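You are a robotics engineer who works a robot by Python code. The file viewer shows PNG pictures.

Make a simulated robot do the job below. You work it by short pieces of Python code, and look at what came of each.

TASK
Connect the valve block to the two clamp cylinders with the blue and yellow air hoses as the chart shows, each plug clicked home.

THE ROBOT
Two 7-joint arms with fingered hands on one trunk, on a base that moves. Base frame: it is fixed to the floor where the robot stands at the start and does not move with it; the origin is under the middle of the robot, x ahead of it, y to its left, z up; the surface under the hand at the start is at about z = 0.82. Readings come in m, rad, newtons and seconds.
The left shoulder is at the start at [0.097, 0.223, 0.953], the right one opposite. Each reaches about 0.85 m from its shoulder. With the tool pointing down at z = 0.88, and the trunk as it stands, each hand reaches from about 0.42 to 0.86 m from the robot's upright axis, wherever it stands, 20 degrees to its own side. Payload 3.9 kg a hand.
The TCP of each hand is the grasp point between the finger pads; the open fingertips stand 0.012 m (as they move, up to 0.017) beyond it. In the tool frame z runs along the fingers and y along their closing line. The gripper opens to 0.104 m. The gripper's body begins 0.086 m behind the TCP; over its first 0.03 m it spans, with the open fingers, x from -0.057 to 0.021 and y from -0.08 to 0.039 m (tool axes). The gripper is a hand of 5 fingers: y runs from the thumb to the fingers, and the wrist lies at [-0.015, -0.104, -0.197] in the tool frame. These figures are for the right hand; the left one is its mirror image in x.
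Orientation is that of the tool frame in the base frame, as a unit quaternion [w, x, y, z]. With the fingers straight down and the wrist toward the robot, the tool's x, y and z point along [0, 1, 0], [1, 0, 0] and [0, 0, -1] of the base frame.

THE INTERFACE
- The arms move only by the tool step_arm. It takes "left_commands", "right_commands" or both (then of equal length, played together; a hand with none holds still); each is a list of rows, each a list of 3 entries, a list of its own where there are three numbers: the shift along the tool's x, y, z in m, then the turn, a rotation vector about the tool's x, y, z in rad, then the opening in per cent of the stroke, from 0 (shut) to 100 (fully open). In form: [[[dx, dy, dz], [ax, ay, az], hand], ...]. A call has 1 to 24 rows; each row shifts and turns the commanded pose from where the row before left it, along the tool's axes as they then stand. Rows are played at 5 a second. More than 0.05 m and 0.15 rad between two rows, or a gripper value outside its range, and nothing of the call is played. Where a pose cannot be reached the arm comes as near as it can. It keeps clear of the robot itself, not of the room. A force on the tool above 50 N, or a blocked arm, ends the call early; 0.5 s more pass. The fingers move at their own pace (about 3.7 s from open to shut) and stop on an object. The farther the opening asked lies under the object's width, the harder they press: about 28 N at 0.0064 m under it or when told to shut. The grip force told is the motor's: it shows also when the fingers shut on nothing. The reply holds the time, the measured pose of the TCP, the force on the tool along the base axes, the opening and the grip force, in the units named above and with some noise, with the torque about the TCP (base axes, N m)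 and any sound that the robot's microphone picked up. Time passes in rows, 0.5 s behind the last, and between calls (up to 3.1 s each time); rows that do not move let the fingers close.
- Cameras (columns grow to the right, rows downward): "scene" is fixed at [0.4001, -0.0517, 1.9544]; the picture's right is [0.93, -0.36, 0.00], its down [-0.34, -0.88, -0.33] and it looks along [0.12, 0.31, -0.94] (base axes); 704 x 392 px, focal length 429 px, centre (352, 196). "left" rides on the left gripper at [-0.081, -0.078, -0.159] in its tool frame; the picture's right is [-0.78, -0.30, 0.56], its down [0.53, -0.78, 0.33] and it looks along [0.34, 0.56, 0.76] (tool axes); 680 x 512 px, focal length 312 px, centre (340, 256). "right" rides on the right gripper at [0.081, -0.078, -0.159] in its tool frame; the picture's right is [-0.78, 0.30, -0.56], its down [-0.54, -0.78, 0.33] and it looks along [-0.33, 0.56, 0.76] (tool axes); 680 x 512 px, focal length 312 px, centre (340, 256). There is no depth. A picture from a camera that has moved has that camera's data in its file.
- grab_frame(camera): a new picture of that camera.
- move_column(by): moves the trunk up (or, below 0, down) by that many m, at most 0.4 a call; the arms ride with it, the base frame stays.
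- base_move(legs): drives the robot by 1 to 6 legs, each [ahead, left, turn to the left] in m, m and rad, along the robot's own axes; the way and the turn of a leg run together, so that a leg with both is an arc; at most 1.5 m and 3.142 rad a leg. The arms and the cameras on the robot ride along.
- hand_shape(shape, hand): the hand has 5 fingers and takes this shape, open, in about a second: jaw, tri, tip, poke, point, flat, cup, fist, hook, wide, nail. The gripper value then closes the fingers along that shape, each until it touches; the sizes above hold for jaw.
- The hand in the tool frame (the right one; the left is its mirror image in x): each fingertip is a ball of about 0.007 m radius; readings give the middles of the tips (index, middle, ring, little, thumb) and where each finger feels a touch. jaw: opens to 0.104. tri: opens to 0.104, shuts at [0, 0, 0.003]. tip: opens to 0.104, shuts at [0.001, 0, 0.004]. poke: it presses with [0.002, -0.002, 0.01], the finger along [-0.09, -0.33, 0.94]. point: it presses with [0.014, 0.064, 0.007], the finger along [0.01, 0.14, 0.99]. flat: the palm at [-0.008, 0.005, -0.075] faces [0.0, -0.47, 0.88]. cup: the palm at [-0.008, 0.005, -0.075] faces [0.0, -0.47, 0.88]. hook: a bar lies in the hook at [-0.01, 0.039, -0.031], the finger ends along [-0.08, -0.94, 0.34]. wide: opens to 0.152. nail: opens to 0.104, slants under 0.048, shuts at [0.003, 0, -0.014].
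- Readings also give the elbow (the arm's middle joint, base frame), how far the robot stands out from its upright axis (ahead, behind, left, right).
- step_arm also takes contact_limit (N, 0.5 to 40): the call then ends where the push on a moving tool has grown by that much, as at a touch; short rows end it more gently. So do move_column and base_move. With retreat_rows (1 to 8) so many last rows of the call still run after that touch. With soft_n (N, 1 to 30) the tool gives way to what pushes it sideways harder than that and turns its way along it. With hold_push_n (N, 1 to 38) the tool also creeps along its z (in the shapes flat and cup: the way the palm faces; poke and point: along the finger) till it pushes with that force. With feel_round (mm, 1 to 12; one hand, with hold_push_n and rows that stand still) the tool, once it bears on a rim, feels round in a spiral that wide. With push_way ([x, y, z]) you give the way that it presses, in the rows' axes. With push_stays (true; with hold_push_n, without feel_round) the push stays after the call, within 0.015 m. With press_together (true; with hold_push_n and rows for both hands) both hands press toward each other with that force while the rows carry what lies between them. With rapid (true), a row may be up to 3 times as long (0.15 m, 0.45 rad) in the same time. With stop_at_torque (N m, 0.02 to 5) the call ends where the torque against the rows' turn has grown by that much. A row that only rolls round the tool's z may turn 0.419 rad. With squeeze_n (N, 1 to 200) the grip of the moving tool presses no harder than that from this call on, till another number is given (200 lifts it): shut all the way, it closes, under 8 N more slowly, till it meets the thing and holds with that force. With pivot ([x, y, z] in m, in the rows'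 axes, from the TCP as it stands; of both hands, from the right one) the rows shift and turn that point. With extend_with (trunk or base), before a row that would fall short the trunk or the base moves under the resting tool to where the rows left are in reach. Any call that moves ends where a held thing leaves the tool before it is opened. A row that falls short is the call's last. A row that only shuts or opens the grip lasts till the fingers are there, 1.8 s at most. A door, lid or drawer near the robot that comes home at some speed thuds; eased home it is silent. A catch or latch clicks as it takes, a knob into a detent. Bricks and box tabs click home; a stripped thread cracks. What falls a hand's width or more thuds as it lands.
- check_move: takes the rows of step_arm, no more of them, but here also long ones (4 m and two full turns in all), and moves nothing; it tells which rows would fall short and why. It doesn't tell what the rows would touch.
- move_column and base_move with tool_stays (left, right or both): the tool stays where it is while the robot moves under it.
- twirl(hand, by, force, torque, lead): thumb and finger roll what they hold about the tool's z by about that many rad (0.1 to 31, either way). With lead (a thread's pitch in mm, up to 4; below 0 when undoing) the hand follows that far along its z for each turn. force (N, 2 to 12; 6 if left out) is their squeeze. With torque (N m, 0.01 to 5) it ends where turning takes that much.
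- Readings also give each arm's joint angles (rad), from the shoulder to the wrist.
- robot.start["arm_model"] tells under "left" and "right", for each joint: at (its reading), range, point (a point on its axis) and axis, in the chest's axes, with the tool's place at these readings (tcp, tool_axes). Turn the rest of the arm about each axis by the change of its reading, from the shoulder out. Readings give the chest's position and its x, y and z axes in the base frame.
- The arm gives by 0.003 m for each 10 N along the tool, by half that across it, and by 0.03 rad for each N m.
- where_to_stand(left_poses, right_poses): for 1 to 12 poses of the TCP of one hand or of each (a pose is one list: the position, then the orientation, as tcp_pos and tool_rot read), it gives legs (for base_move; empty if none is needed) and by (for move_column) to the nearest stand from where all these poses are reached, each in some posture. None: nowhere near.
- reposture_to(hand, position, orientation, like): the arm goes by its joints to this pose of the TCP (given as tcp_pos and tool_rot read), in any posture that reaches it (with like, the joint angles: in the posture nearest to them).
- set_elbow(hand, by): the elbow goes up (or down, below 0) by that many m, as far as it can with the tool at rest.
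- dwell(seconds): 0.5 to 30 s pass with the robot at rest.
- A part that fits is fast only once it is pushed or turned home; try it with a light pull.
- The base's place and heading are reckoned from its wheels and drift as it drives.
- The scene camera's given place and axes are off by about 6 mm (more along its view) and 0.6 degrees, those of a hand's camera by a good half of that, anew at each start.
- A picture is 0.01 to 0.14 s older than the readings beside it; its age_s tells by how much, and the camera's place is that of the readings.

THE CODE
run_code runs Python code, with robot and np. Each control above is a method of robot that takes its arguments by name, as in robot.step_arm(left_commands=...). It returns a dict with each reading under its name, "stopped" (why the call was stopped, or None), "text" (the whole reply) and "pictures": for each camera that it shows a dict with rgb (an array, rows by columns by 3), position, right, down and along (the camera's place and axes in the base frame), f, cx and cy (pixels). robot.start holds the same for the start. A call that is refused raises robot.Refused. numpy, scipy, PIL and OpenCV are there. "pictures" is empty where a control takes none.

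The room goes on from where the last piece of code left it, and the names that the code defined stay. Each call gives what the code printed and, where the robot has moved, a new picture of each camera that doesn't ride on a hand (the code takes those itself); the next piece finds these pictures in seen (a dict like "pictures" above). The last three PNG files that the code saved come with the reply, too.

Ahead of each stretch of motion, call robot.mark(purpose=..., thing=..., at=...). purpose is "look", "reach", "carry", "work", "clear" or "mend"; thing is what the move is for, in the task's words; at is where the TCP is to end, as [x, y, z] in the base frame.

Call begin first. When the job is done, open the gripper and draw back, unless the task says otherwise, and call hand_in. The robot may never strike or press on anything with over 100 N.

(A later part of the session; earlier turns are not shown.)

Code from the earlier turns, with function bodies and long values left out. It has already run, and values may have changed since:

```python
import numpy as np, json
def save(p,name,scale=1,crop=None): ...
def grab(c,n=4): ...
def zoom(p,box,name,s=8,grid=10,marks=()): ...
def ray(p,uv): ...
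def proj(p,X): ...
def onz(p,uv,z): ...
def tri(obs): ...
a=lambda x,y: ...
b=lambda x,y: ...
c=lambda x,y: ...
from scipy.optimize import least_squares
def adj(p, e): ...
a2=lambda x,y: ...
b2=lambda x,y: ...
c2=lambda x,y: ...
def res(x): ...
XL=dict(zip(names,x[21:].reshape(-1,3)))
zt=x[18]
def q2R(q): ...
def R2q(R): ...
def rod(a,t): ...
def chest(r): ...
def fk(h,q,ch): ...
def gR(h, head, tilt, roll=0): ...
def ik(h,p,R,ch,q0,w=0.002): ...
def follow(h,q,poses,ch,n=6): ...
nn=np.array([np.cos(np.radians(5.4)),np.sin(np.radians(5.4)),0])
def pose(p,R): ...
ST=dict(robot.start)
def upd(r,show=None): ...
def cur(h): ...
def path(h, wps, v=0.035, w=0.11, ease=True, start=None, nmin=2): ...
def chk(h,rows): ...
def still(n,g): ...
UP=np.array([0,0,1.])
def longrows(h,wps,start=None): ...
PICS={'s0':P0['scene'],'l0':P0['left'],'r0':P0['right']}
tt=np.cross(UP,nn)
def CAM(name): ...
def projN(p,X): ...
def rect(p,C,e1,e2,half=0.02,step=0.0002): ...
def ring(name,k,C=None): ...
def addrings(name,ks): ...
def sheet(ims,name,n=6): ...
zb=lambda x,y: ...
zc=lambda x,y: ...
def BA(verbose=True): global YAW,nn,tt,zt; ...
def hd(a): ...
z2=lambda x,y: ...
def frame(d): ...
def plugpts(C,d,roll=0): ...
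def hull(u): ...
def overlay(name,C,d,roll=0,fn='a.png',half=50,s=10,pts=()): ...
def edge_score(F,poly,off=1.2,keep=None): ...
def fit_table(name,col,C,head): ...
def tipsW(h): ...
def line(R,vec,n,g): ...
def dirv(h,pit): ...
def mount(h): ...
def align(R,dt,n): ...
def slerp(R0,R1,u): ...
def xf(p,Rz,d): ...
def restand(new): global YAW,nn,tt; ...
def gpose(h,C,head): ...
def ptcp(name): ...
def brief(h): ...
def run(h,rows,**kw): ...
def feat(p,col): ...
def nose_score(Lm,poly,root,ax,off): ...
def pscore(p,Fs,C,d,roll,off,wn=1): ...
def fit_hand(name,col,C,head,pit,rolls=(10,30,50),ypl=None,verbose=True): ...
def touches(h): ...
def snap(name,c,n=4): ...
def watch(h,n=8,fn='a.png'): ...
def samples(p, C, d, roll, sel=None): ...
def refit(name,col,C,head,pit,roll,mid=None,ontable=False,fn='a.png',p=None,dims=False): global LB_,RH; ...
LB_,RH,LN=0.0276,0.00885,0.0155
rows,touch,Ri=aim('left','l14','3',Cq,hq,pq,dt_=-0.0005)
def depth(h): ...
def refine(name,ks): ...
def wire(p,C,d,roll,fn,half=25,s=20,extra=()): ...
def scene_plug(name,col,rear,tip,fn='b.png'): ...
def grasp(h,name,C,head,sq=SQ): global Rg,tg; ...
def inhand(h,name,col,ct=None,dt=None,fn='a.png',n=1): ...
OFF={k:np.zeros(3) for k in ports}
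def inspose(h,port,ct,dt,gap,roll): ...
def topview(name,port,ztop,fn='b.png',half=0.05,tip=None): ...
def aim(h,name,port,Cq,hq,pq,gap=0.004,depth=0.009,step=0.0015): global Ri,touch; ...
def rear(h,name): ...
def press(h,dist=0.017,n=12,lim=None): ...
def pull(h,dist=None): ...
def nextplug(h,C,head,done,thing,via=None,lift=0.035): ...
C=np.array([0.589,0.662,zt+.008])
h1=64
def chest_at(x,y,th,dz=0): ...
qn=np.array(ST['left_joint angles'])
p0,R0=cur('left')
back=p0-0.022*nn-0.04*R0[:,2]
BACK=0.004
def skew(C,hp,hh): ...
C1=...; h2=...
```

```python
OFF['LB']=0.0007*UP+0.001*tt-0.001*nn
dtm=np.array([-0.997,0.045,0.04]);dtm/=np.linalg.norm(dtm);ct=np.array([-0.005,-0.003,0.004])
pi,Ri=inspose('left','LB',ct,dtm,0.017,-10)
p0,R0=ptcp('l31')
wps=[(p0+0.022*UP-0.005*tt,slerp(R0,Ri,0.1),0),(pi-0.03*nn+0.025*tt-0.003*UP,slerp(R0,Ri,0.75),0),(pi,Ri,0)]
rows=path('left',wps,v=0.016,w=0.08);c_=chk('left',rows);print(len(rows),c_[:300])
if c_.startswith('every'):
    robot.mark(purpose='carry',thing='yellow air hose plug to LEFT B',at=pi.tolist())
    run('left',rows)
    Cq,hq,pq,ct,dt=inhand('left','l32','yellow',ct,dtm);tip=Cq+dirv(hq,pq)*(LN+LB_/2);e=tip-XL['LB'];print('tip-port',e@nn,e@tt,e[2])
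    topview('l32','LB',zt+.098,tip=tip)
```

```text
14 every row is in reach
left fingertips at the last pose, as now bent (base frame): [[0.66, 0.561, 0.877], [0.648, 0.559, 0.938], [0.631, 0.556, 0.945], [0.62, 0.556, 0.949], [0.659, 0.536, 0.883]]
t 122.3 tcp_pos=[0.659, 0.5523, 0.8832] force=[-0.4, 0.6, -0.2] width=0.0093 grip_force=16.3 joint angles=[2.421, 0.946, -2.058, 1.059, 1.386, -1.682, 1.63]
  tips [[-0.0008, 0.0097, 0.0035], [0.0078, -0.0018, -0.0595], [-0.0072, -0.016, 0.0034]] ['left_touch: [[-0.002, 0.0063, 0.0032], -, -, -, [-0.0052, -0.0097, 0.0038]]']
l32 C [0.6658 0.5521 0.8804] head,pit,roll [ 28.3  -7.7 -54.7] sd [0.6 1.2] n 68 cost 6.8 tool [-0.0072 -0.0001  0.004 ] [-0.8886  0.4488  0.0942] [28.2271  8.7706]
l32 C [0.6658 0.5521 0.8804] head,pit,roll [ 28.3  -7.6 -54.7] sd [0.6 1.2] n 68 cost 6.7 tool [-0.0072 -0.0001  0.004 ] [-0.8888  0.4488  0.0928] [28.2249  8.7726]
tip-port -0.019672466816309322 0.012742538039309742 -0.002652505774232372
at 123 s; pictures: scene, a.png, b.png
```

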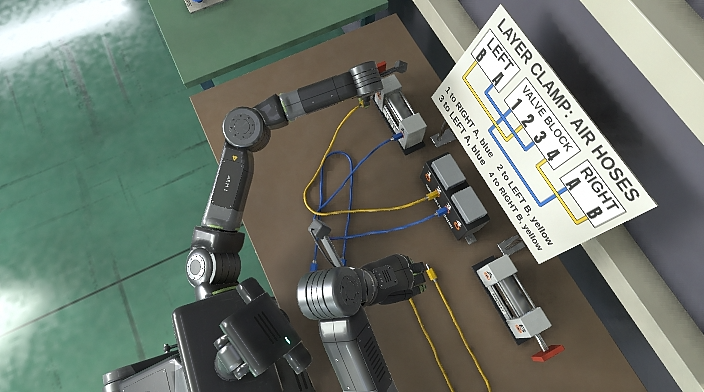

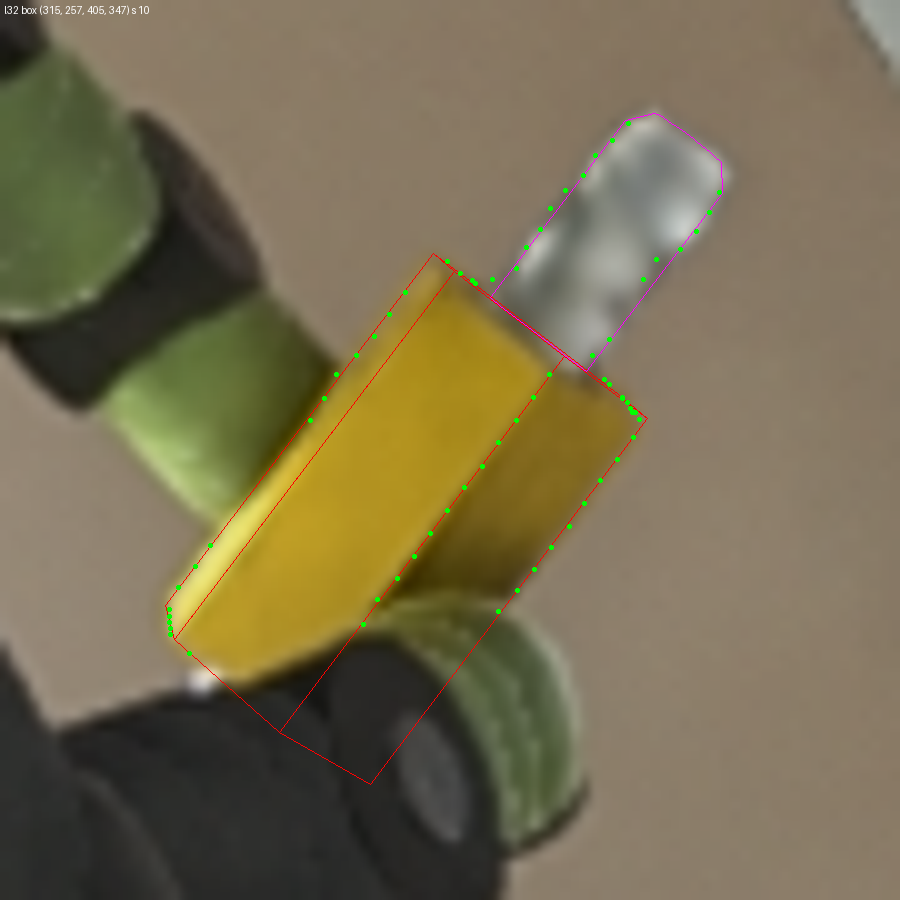

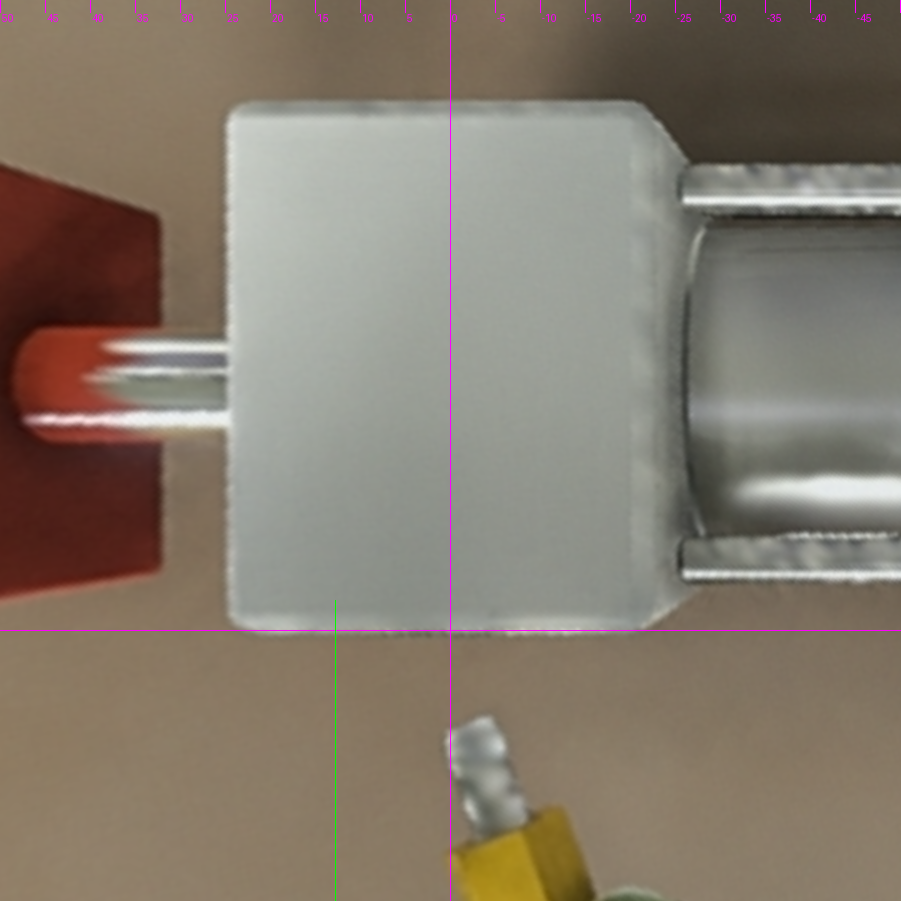

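```python
OFF['LB']=0.0007*UP+0.001*tt-0.0003*nn
Cq,hq,pq,rq=refit('l32','yellow',Cq,hq,0,5,dims=True,fn='c.png')
t,R=ptcp('l32');ct,dt=R.T@(Cq-t),R.T@dirv(hq,pq)
rows=aim('left','l32','LB',Cq,hq,pq,gap=0.009,depth=None);c_=chk('left',rows);print(len(rows),c_[:300])
run('left',rows)
def inhand(h,name,col,ct=None,dt=None,fn='a.png',n=1):
    snap(name,h,n);t,R=ptcp(name);sg=-1 if h=='left' else 1
    ct=np.array([sg*0.005,-0.001,0.003]) if ct is None else ct;dt=np.array([sg*.9986,0,.052]) if dt is None else dt
    d=R@dt;c_,h_,p_,r_=fit_hand(name,col,t+R@ct,np.degrees(np.arctan2(d[1],d[0])),np.degrees(np.arcsin(d[2])),verbose=False)
    c_,h_,p_,r_=refit(name,col,c_,h_,np.degrees(np.arcsin(d[2])),r_,dims=True,fn=None)
    c_,h_,p_,r_=refit(name,col,c_,h_,p_+5,r_,dims=True,fn=fn)
    return c_,h_,p_,R.T@(c_-t),R.T@dirv(h_,p_)
Cq,hq,pq,ct,dt=inhand('left','l33','yellow',ct,dt);tip=Cq+dirv(hq,pq)*(LN+LB_/2);e=tip-XL['LB'];print('tip-port',e@nn,e@tt,e[2])
topview('l33','LB',zt+.098,tip=tip,half=.06)
```

```text
l32 C [0.6658 0.5521 0.8804] head,pit,roll [28.3 -7.6  5.2] sd [0.6 1.2] n 69 cost 6.5 tool [-0.0072 -0.0001  0.004 ] [-0.8888  0.4487  0.0928] [28.2056  8.7837]
port - tip: n 0.0194 t -0.0117 z 0.0034
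9 every row is in reach
left fingertips at the last pose, as now bent (base frame): [[0.672, 0.564, 0.876], [0.653, 0.569, 0.937], [0.635, 0.574, 0.942], [0.623, 0.578, 0.944], [0.666, 0.542, 0.882]]
t 128.5 tcp_pos=[0.6674, 0.5554, 0.8806] force=[0.3, 0.5, -0.2] width=0.0093 grip_force=16.4 joint angles=[2.473, 1.115, -2.033, 1.251, 1.34, -1.431, 1.354]
  tips [[-0.0013, 0.0109, 0.004], [0.0078, -0.0018, -0.0595], [-0.0036, -0.0134, 0.0024]] ['left_touch: [[-0.0021, 0.0069, 0.0044], -, -, -, [-0.0029, -0.0091, 0.0023]]']
l33 C [0.6752 0.553  0.8779] head,pit,roll [-6.3 16.4  9.8] sd [0.5 1. ] n 92 cost 12.4 tool [-0.0065 -0.0008  0.0032] [-0.9665  0.2109 -0.146 ] [27.5733  8.9305]
l33 C [0.6752 0.553  0.8779] head,pit,roll [-6.3 16.4  9.8] sd [0.5 1. ] n 92 cost 12.5 tool [-0.0065 -0.0008  0.0032] [-0.9665  0.2114 -0.1453] [27.5348  8.9306]
tip-port -0.009419982869487701 -0.004254811708390417 0.006942983844168471
at 129 s; pictures: scene, c.png, a.png, b.png
```

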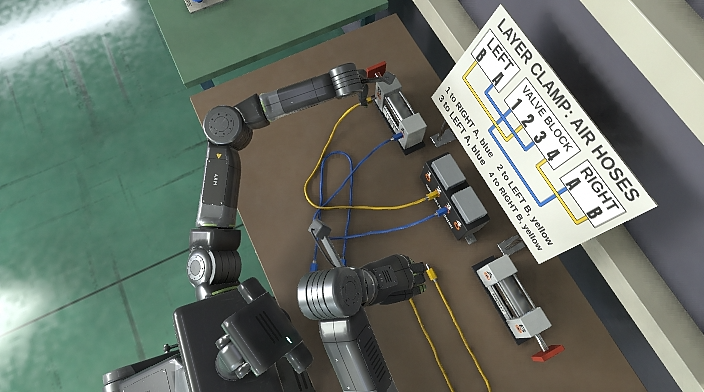

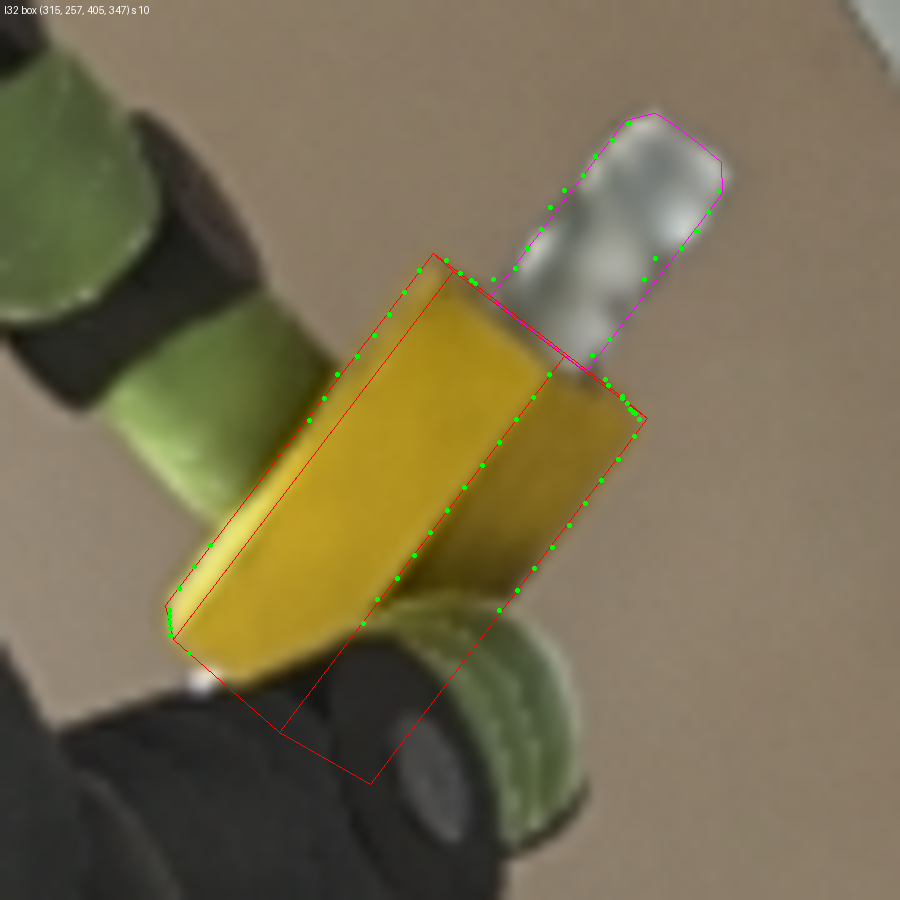

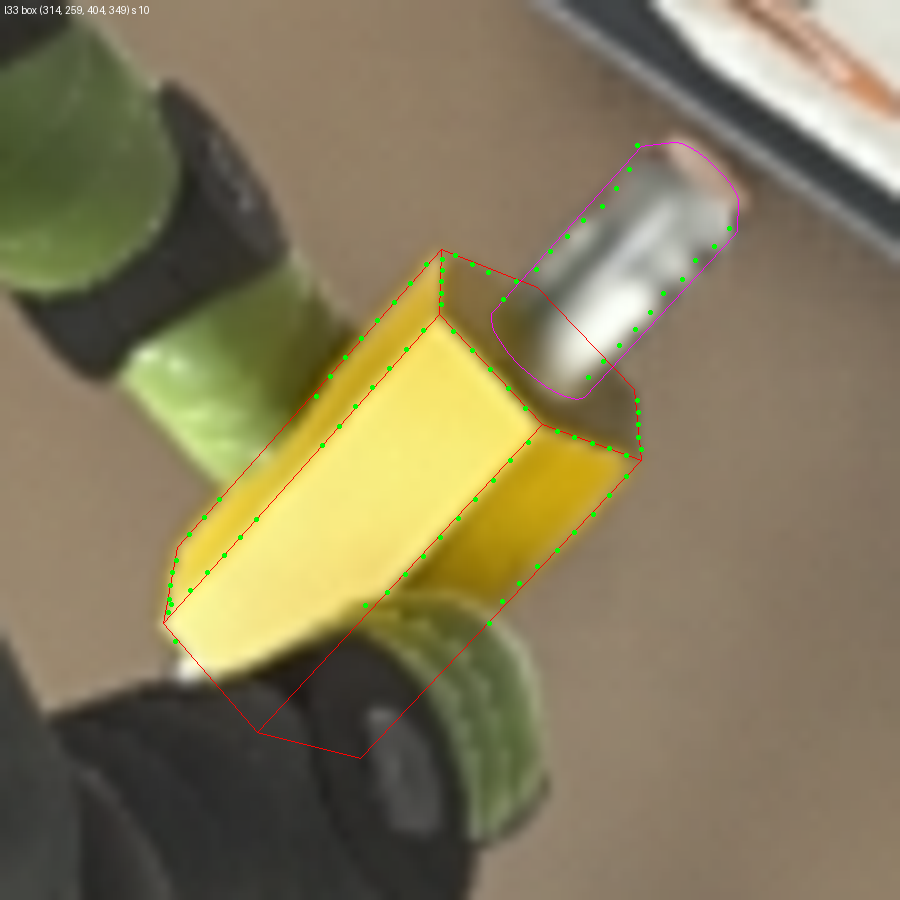

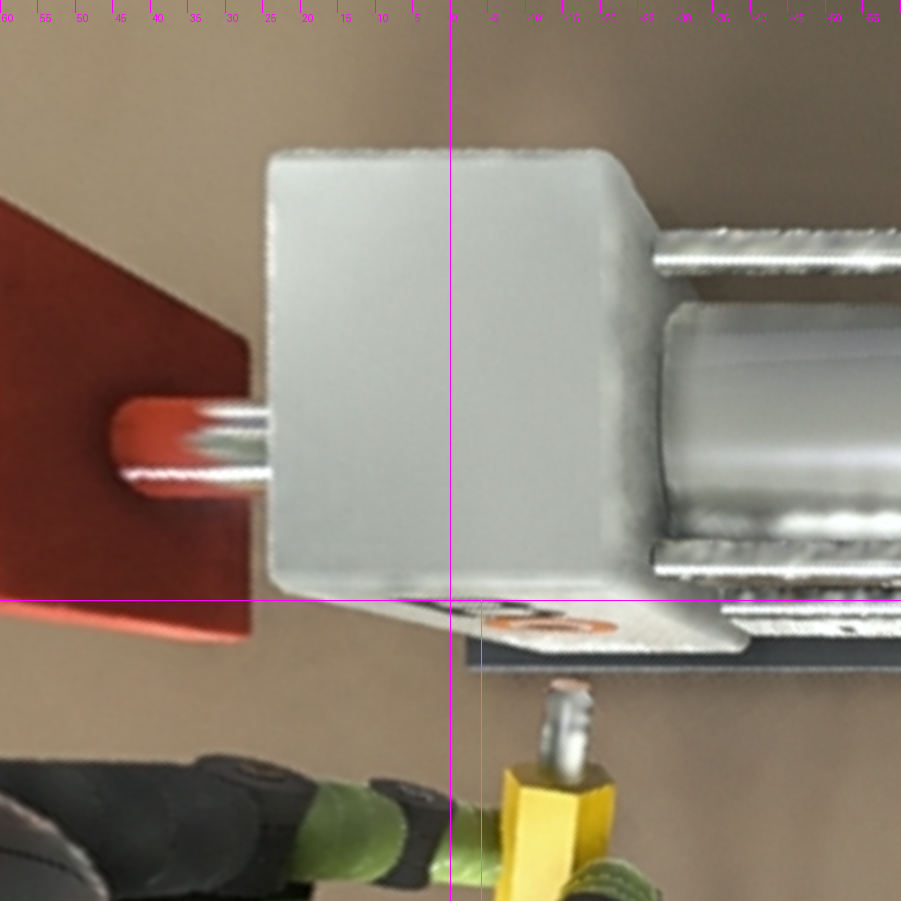

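```python
OFF['LB']=0.0007*UP+0.001*tt+0.0005*nn
def aim(h,name,port,Cq,hq,pq,gap=0.004,depth=0.009,step=0.0015,keep=(0,0)):
    global touch,Ri
    t,R=ptcp(name);d=dirv(hq,pq);ct=R.T@(Cq-t);dt=R.T@d;dn=dirv(YAW+keep[0],keep[1]);Ri=align(R,dt,dn)
    e=XL[port]+OFF[port]-(Cq+d*(LN+LB_/2));print('port - tip: n %.4f t %.4f z %.4f'%(e@nn,e@tt,e[2]))
    touch=XL[port]+OFF[port]-dn*(LN+LB_/2)-Ri@ct
    rows=path(h,[(touch-gap*nn,Ri,0)],v=0.004,w=0.05,ease=False,start=(t,R),nmin=2)
    if depth is not None: rows+=line(Ri,(gap+depth)*nn,int(np.ceil((gap+depth)/step)),0)
    return rows
rows=aim('left','l33','LB',Cq,hq,pq,gap=0.006,depth=None,keep=(0,3));c_=chk('left',rows);print(len(rows),c_[:30])
run('left',rows)
Cq,hq,pq,ct,dt=inhand('left','l34','yellow',ct,dt);tip=Cq+dirv(hq,pq)*(LN+LB_/2);e=tip-XL['LB'];print('tip-port',e@nn,e@tt,e[2])
topview('l34','LB',zt+.098,tip=tip,half=.06)
```

```text
port - tip: n 0.0099 t 0.0053 z -0.0062
7 every row is in reach
left fin
t 130.6 tcp_pos=[0.6695, 0.5543, 0.8819] force=[-0.1, 1.1, -0.1] width=0.0103 grip_force=15.9 joint angles=[2.375, 0.867, -2.056, 0.867, 1.457, -1.648, 1.312]
  tips [[-0.0038, 0.0097, 0.0039], [0.0078, -0.0018, -0.0595], [-0.0016, -0.0137, 0.0016]] ['left_touch: [[-0.0037, 0.0064, 0.0041], -, -, -, [-0.0025, -0.0098, 0.0032]]']
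l34 C [0.6748 0.5508 0.8788] head,pit,roll [-7.8  9.6  8.2] sd [0.4 1. ] n 94 cost 10.1 tool [-0.0067 -0.0024  0.0032] [-0.9775 -0.0379 -0.2077] [27.4653  8.8982]
l34 C [0.6748 0.5508 0.8788] head,pit,roll [-7.8  9.6  8.2] sd [0.4 1. ] n 94 cost 10.0 tool [-0.0067 -0.0024  0.0032] [-0.9776 -0.0373 -0.207 ] [27.4769  8.8996]
tip-port -0.009466061019527211 -0.007297472967364102 0.004521642863933639
at 131 s; pictures: scene, a.png, b.png
```

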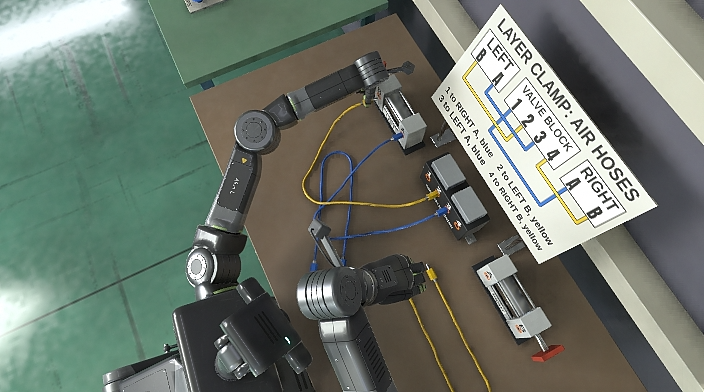

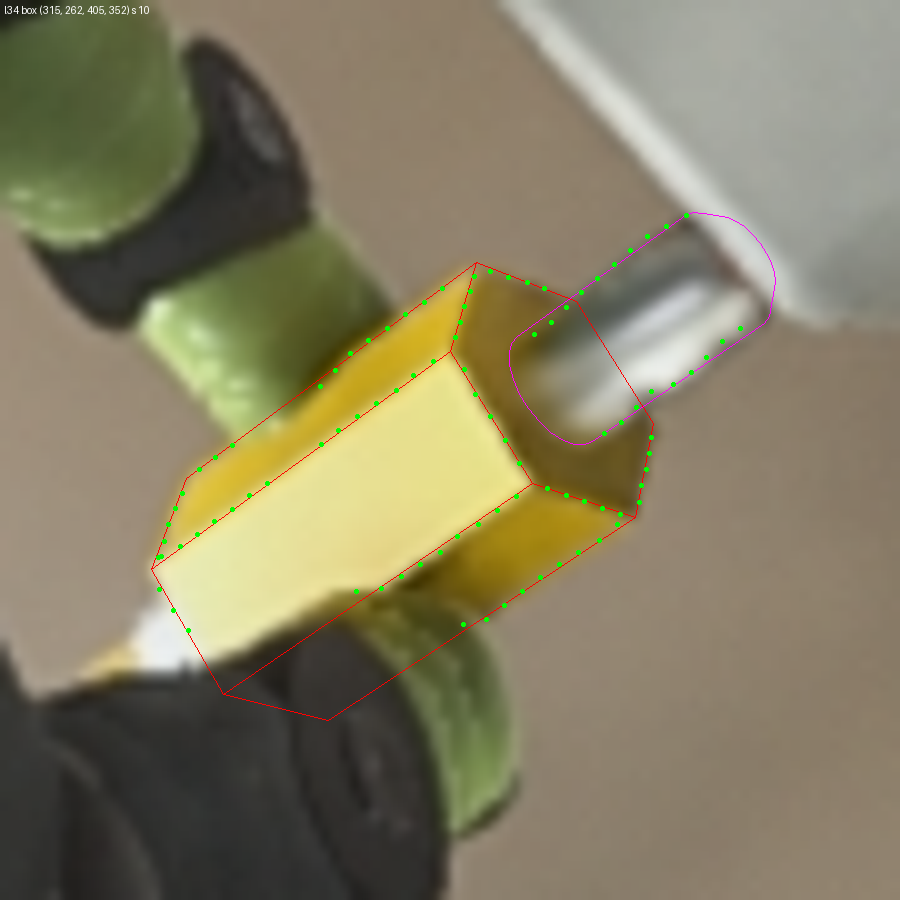

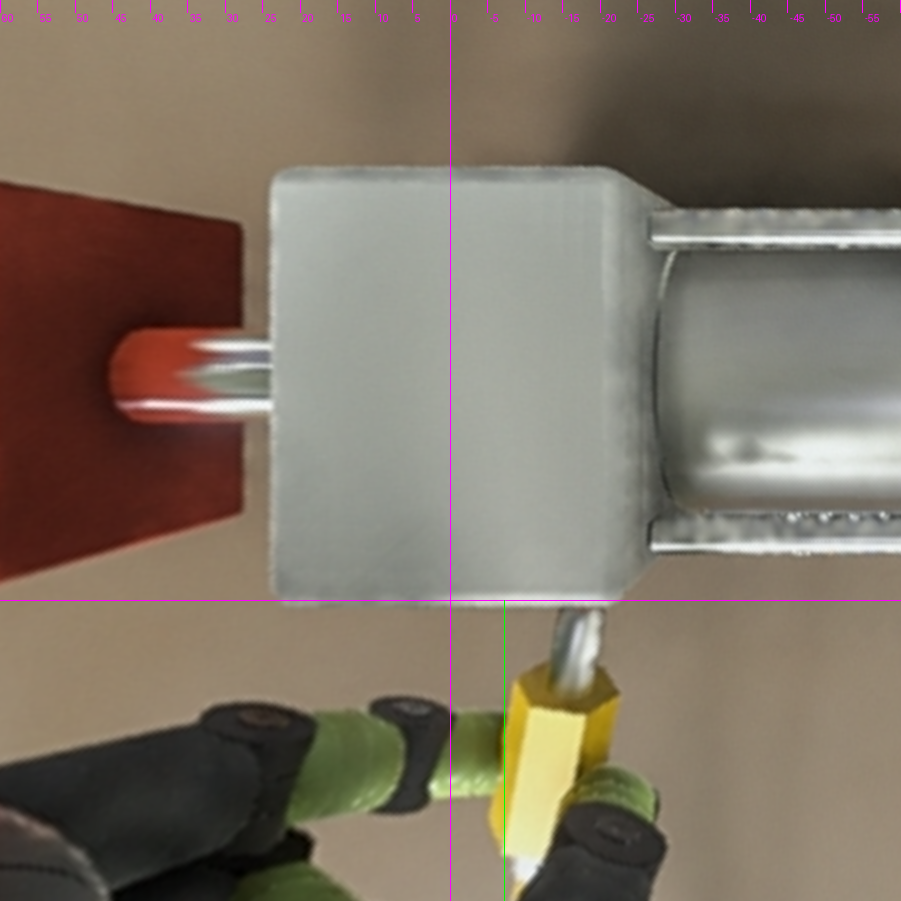

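```python
OFF['LB']=0.0007*UP+0.0005*tt-0.0005*nn
rows=aim('left','l34','LB',Cq,hq,pq,gap=0.006,depth=None,keep=(0,4));c_=chk('left',rows);print(len(rows),c_[:30])
run('left',rows)
Cq,hq,pq,ct,dt=inhand('left','l35','yellow',ct,dt);tip=Cq+dirv(hq,pq)*(LN+LB_/2);e=tip-XL['LB'];print('tip-port',e@nn,e@tt,e[2])
topview('l35','LB',zt+.098,tip=tip,half=.06)
```

```text
port - tip: n 0.0090 t 0.0078 z -0.0038
5 every row is in reach
left fin
t 133.0 tcp_pos=[0.6709, 0.5552, 0.8801] force=[0.9, -0.4, -0.4] width=0.01 grip_force=16.1 joint angles=[2.265, 0.682, -2.046, 0.49, 1.499, -1.785, 1.311]
  tips [[-0.0015, 0.01, 0.0033], [0.0078, -0.0018, -0.0595], [-0.0046, -0.0138, 0.0019]] ['left_touch: [[-0.0029, 0.0061, 0.0039], -, -, -, [-0.0044, -0.009, 0.0029]]']
l35 C [0.6738 0.5534 0.8785] head,pit,roll [  5.8 -11.9  67.3] sd [0.9 1.9] n 47 cost 21.8 tool [-0.0037 -0.0008  0.0031] [-0.9974  0.0393  0.0597] [27.8824  9.108 ]
l35 C [0.6741 0.5525 0.8783] head,pit,roll [ 12.4 -12.1  67.1] sd [0.7 1.1] n 56 cost 19.2 tool [-0.0039 -0.0017  0.0035] [-0.9882  0.149   0.0346] [29.2532  8.924 ]
tip-port -0.00971644954019327 0.004536597414715927 -0.007069356808675598
at 134 s; pictures: scene, a.png, b.png
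```

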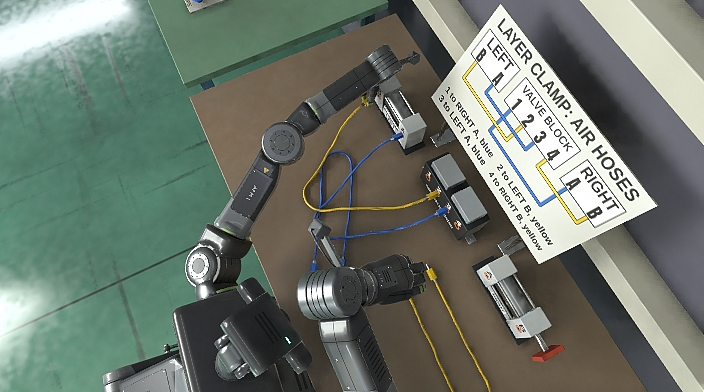

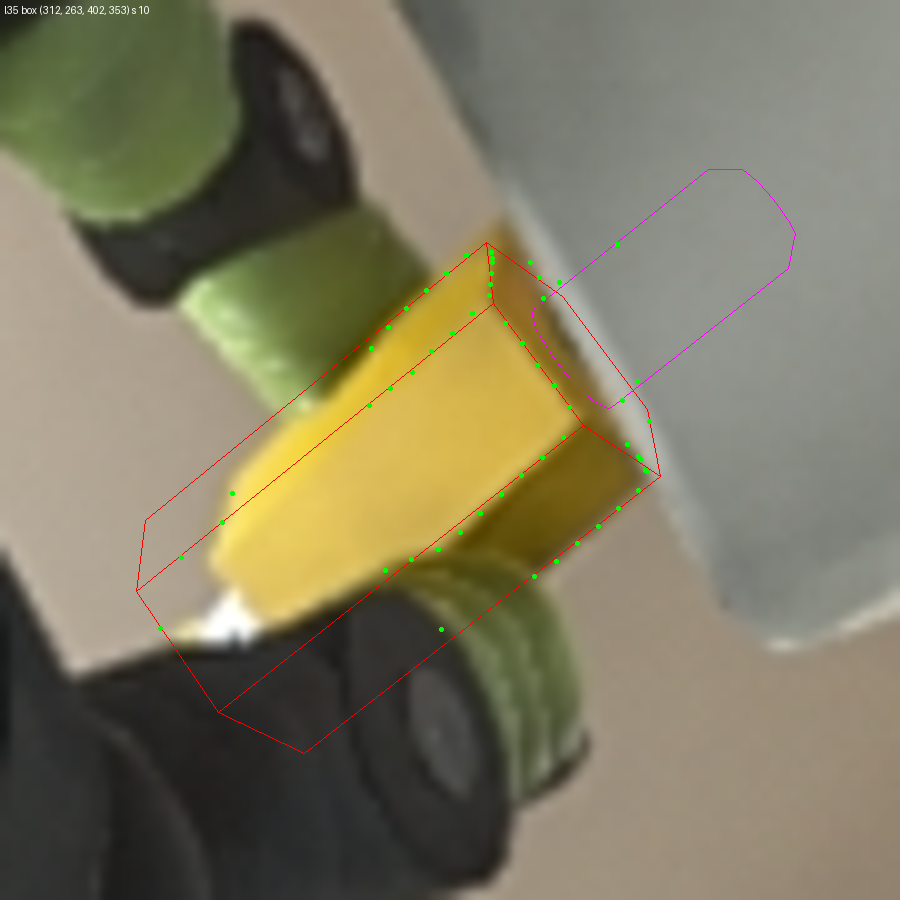

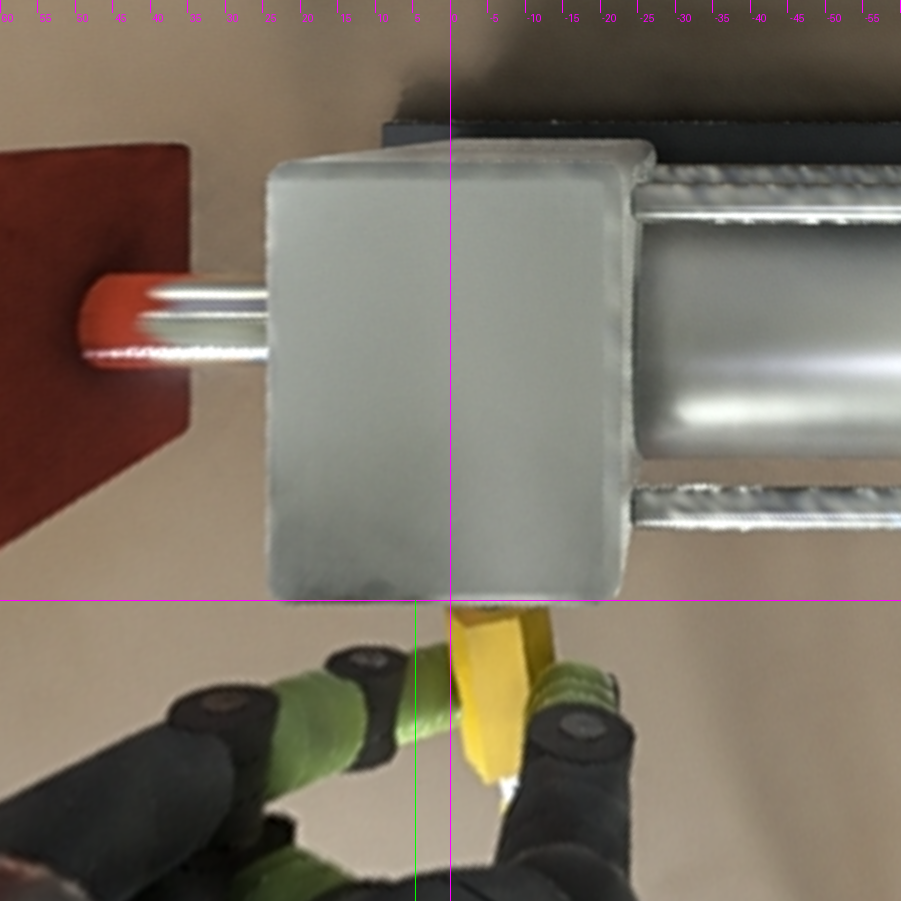

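```python
def cornerfit(name,pts,C,head,pit,roll,fn='a.png'):
    p=CAM(name);t,R=ptcp(name);mid=PICS[name]['mid'];pts=np.array(pts)
    ub=projN(p,plugpts(C,dirv(head,pit),roll)[0]);B=plugpts(C,dirv(head,pit),roll)[0];dist=np.linalg.norm(B-p['position'],axis=1)
    idx=[int(np.argmin(np.linalg.norm(ub-q,axis=1)+400*(dist-dist.min()))) for q in pts]
    def res(y):
        d=dirv(y[3],y[4]);e=y[:3]-(t+R@mid);e-=d*(e@d);v=y[:3]-p['position'];v-=d*(v@d)
        return np.r_[((projN(p,plugpts(y[:3],d,y[5])[0])[idx]-pts)/.4).ravel(),e@v/np.linalg.norm(v)/.0003]
    s=least_squares(res,np.r_[C,head,pit,roll],x_scale=[.001]*3+[2,2,5]);x=s.x;d=dirv(x[3],x[4])
    print(idx,x,s.cost,'tool',R.T@(x[:3]-t),R.T@d);overlay(name,x[:3],d,x[5],fn=fn,half=45,s=10);return x[:3],x[3],x[4],R.T@(x[:3]-t),R.T@d
t,R=ptcp('l35');d=R@np.array([-.96,.12,-.24])
Cq,hq,pq,ct,dt=cornerfit('l35',np.array([(493,304),(583,426),(208,558),(232,478)])/10+[312,263],t+R@np.array([-.0075,-.001,.003]),np.degrees(np.arctan2(d[1],d[0])),np.degrees(np.arcsin(d[2])),8)
tip=Cq+dirv(hq,pq)*(LN+LB_/2);e=tip-XL['LB'];print('tip-port',e@nn,e@tt,e[2])
snap('l36','left',1);overlay('l36',Cq,dirv(hq,pq),8,fn='b.png',half=45,s=10);
```

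```text
[1, 2, 7, 6] [ 0.6787  0.5525  0.8783 10.842   2.8585  5.7069] 0.8059464450884941 tool [-0.0085 -0.0021  0.003 ] [-0.9761  0.0569 -0.2099]
tip-port -0.004412302728006285 0.003444599364140908 0.0005637898925524576
at 134 s; pictures: a.png, b.png
```

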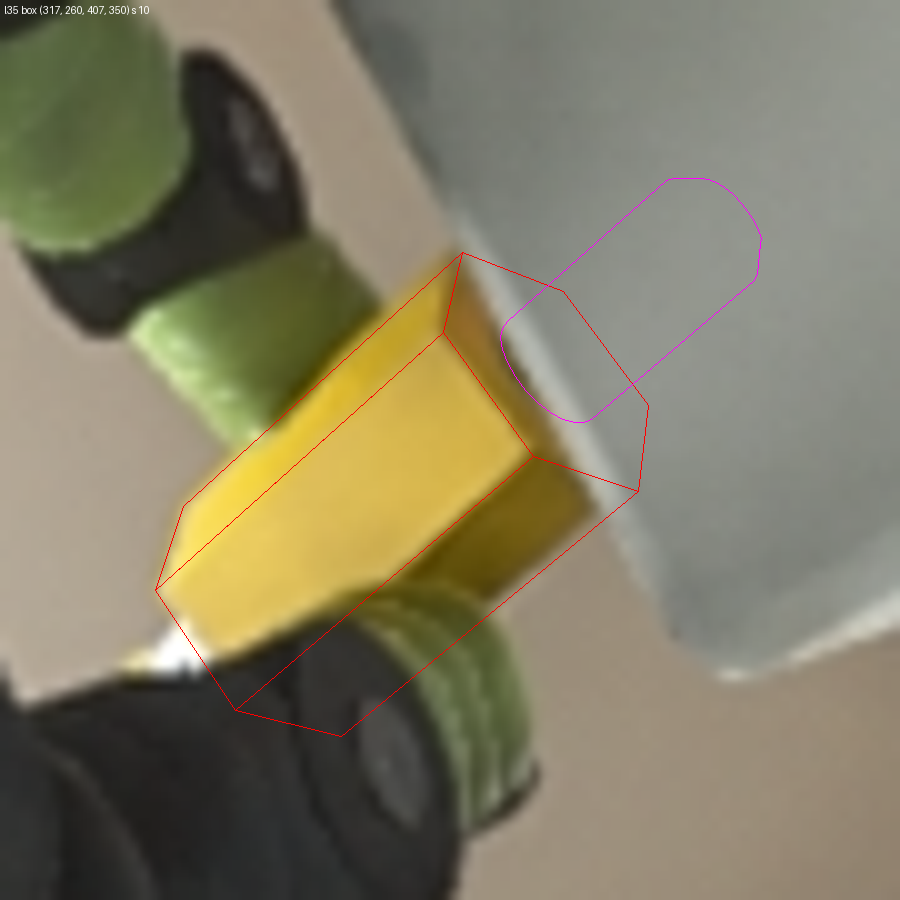

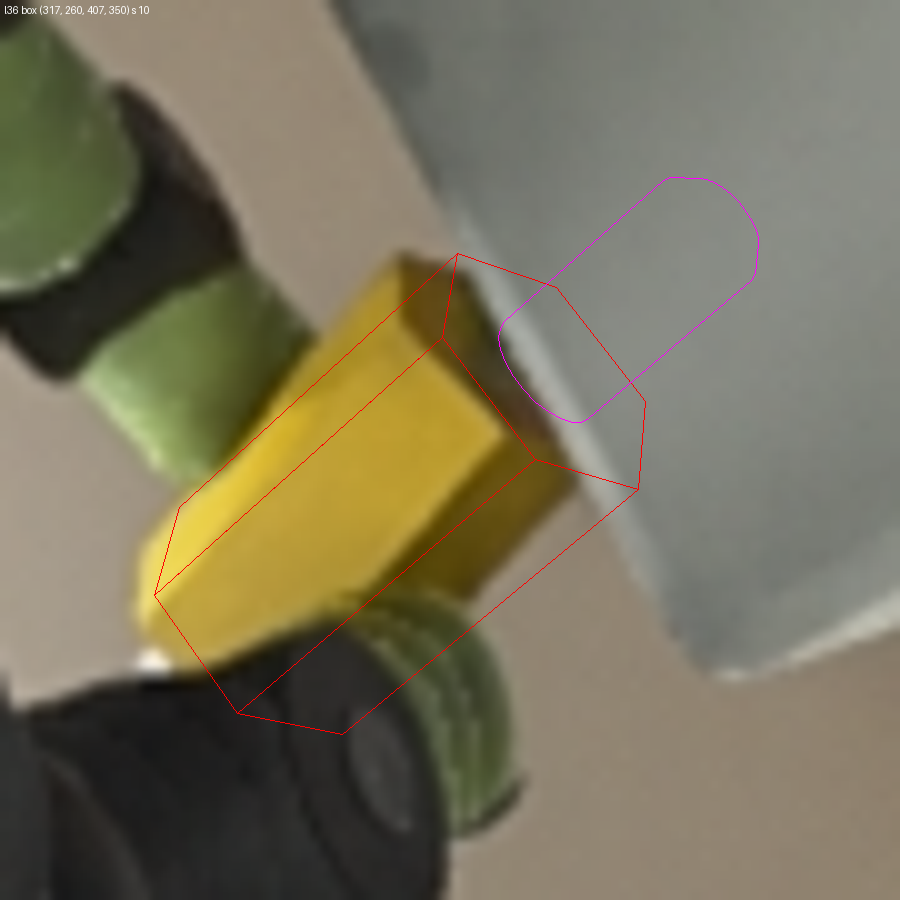

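```python
run('left',still(3,0),squeeze_n=10)
watch('left',8,'b.png')
snap('l37','left',1);zoom(PICS['l37'],(312,263,402,353),'a.png',10)
```

```text
t 134.5 tcp_pos=[0.6709, 0.5552, 0.8801] force=[0.2, 0.9, 0.1] width=0.0114 grip_force=10.3 joint angles=[2.265, 0.682, -2.046, 0.49, 1.499, -1.784, 1.311]
  tips [[-0.0016, 0.0108, 0.0036], [0.0078, -0.0018, -0.0595], [-0.003, -0.0149, 0.0024]] ['left_mean force: [-0.05, 0.04, -0.22]', 'left_touch: [[-0.0002, 0.0058, 0.0035], -, -, -, [-0.0014, -0.0093, 0.0031]]']
at 135 s; pictures: scene, b.png, a.png
```

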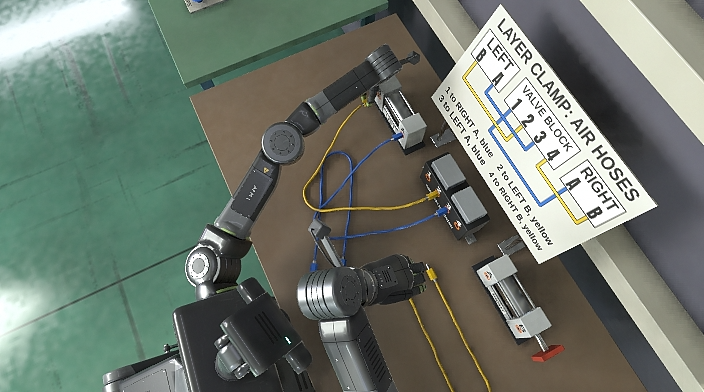

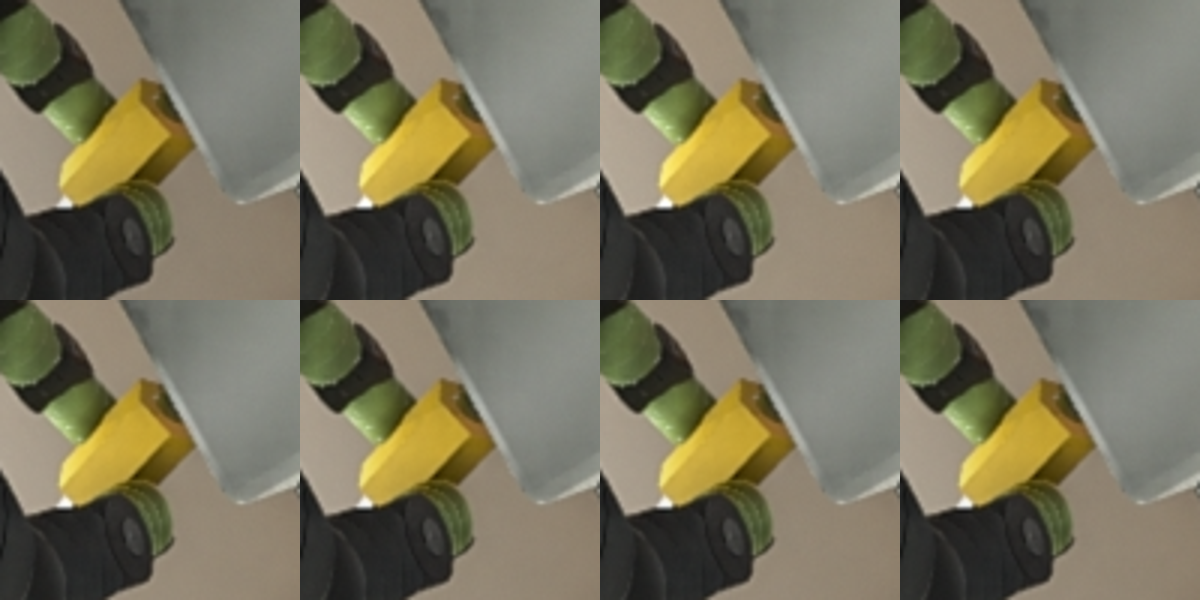

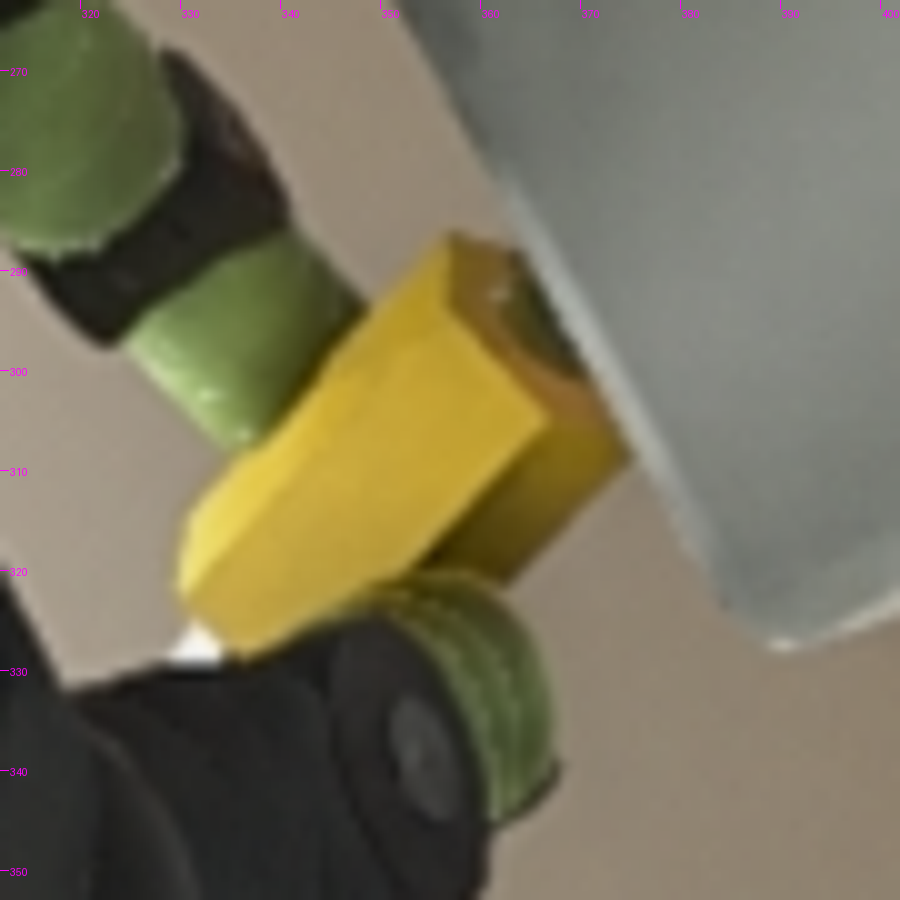

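```python
Cq,hq,pq,ct,dt=cornerfit('l37',np.array([(444,303),(549,417),(451,232),(177,592),(187,518)])/10+[312,263],Cq-0.002*nn,hq+8,pq,8,fn='c.png')
OFF['LB']=0.0007*UP+0.0007*tt-0.0005*nn
rows=aim('left','l37','LB',Cq,hq,pq,gap=0.003,depth=None,keep=(4,min(pq,4)));print(len(rows))
run('left',rows)
snap('l38','left',1);t,R=ptcp('l38');overlay('l38',t+R@ct,R@dt,6,fn='a.png',half=45,s=10);
```

```text
[1, 2, 0, 7, 6] [ 0.6758  0.553   0.8786 16.3938 -0.0875  8.5227] 2.492082206500581 tool [-0.0056 -0.0015  0.0028] [-0.9692  0.1634 -0.1843]
port - tip: n 0.0071 t -0.0063 z 0.0014
3
t 135.7 tcp_pos=[0.6745, 0.5532, 0.8846] force=[0.4, 1.0, 0.0] width=0.0103 grip_force=9.9 joint angles=[2.281, 0.705, -2.037, 0.557, 1.48, -1.751, 1.236]
  tips [[-0.0016, 0.0108, 0.0036], [0.0078, -0.0018, -0.0595], [-0.0018, -0.0153, 0.0034]] ['left_touch: [[-0.0007, 0.006, 0.0041], -, -, -, [-0.0008, -0.0088, 0.0033]]']
at 136 s; pictures: scene, c.png, a.png
```

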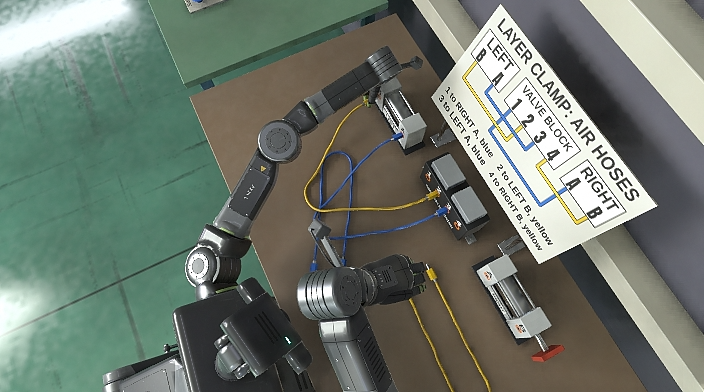

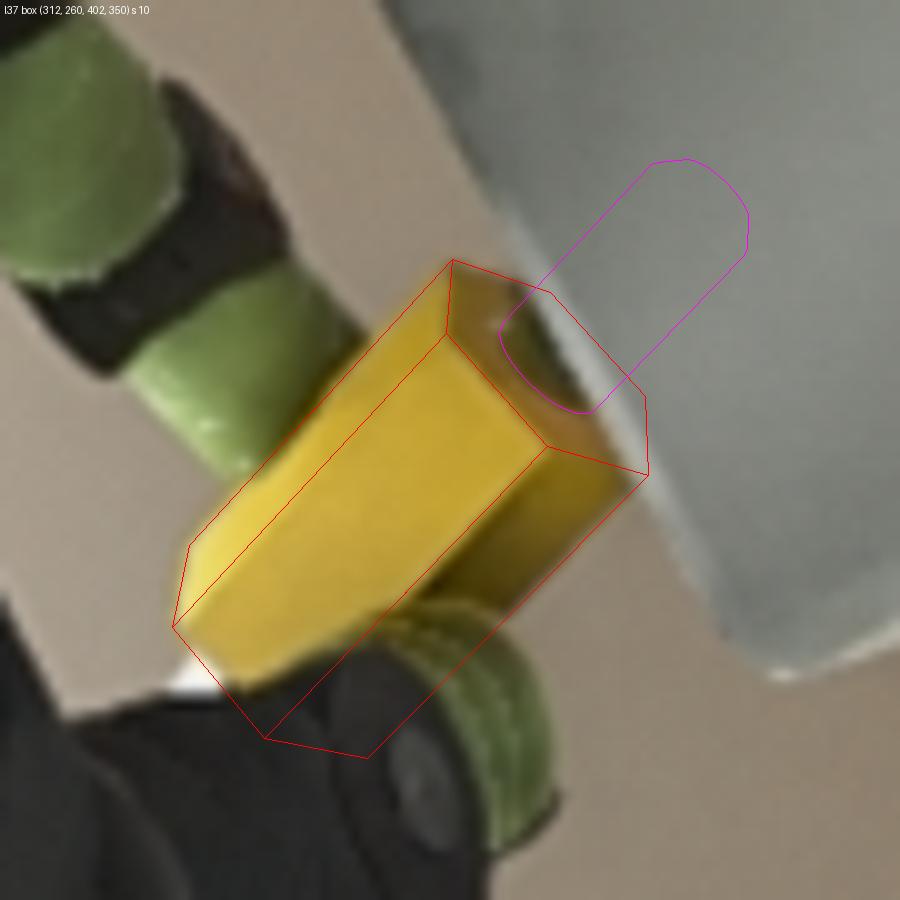

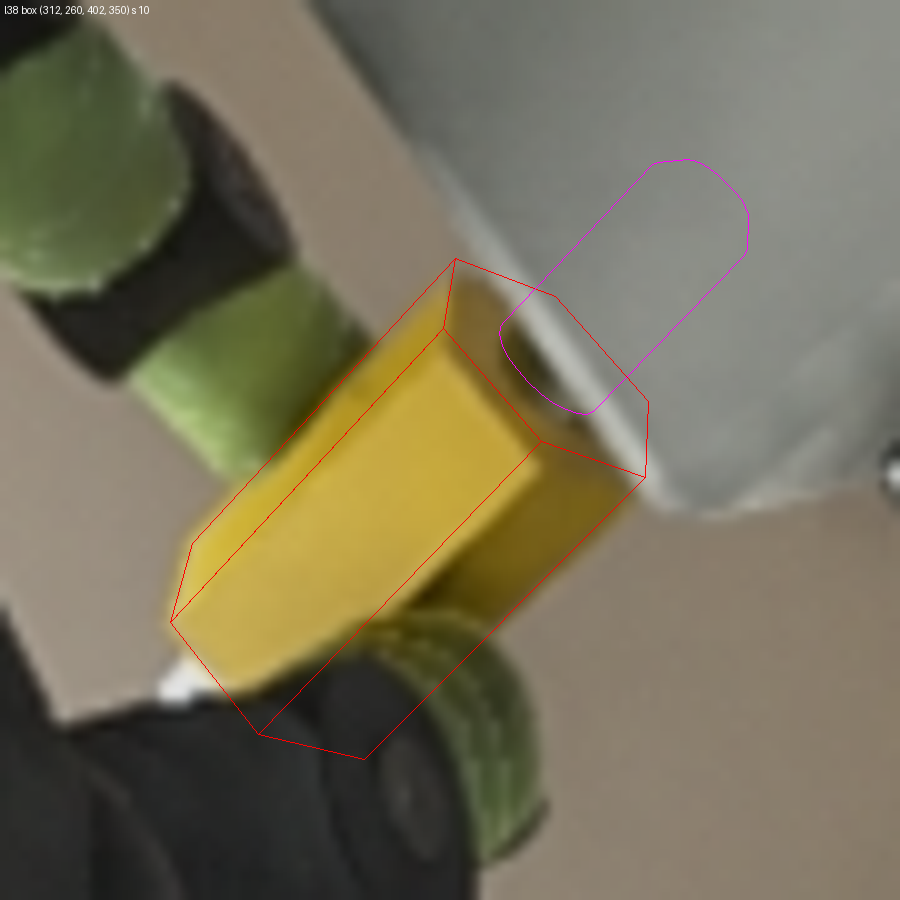

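```python
d=R@dt
Cq,hq,pq,ct,dt=cornerfit('l38',np.array([(438,343),(543,465),(459,268),(169,612),(186,548)])/10+[312,260],t+R@ct,np.degrees(np.arctan2(d[1],d[0])),0,8,fn='c.png')
print(t,cur('left')[0])
rows=aim('left','l38','LB',Cq,hq,pq,gap=0.002,depth=0.012,keep=(hq-YAW,pq))
robot.mark(purpose='work',thing='yellow air hose plug into LEFT B',at=(touch+LN*nn).tolist())
run('left',rows,contact_limit=6);depth('left');rear('left','l39');save(PICS['l39'],'l.png',2)
```

```text
[1, 2, 0, 7, 6] [0.6785 0.5493 0.8799 7.1331 0.3631 6.2231] 7.861563481194291 tool [-0.0049 -0.0015  0.0033] [-0.9752  0.1223 -0.1843]
[0.6741 0.5518 0.8835] [0.6745 0.5532 0.8846]
port - tip: n 0.0043 t 0.0024 z -0.0002
t 138.5 tcp_pos=[0.6876, 0.5549, 0.8829] force=[-4.7, 1.2, -0.1] width=0.0096 grip_force=9.3 joint angles=[2.185, 0.541, -2.018, 0.19, 1.487, -1.726, 1.054]
  tips [[-0.0012, 0.0119, 0.0042], [0.0078, -0.0018, -0.0595], [-0.0006, -0.0138, 0.0018]] ['left_touch: [[-0.0008, 0.007, 0.0039], -, -, -, [-0.0005, -0.0085, 0.0037]]']
depth 0.0094 side -0.0006 up -0.0003 | F n -4.6 t 1.6 z -0.1 [0.03, 0.0, 0.01]
at 139 s; pictures: scene, c.png, b.png, l.png
```

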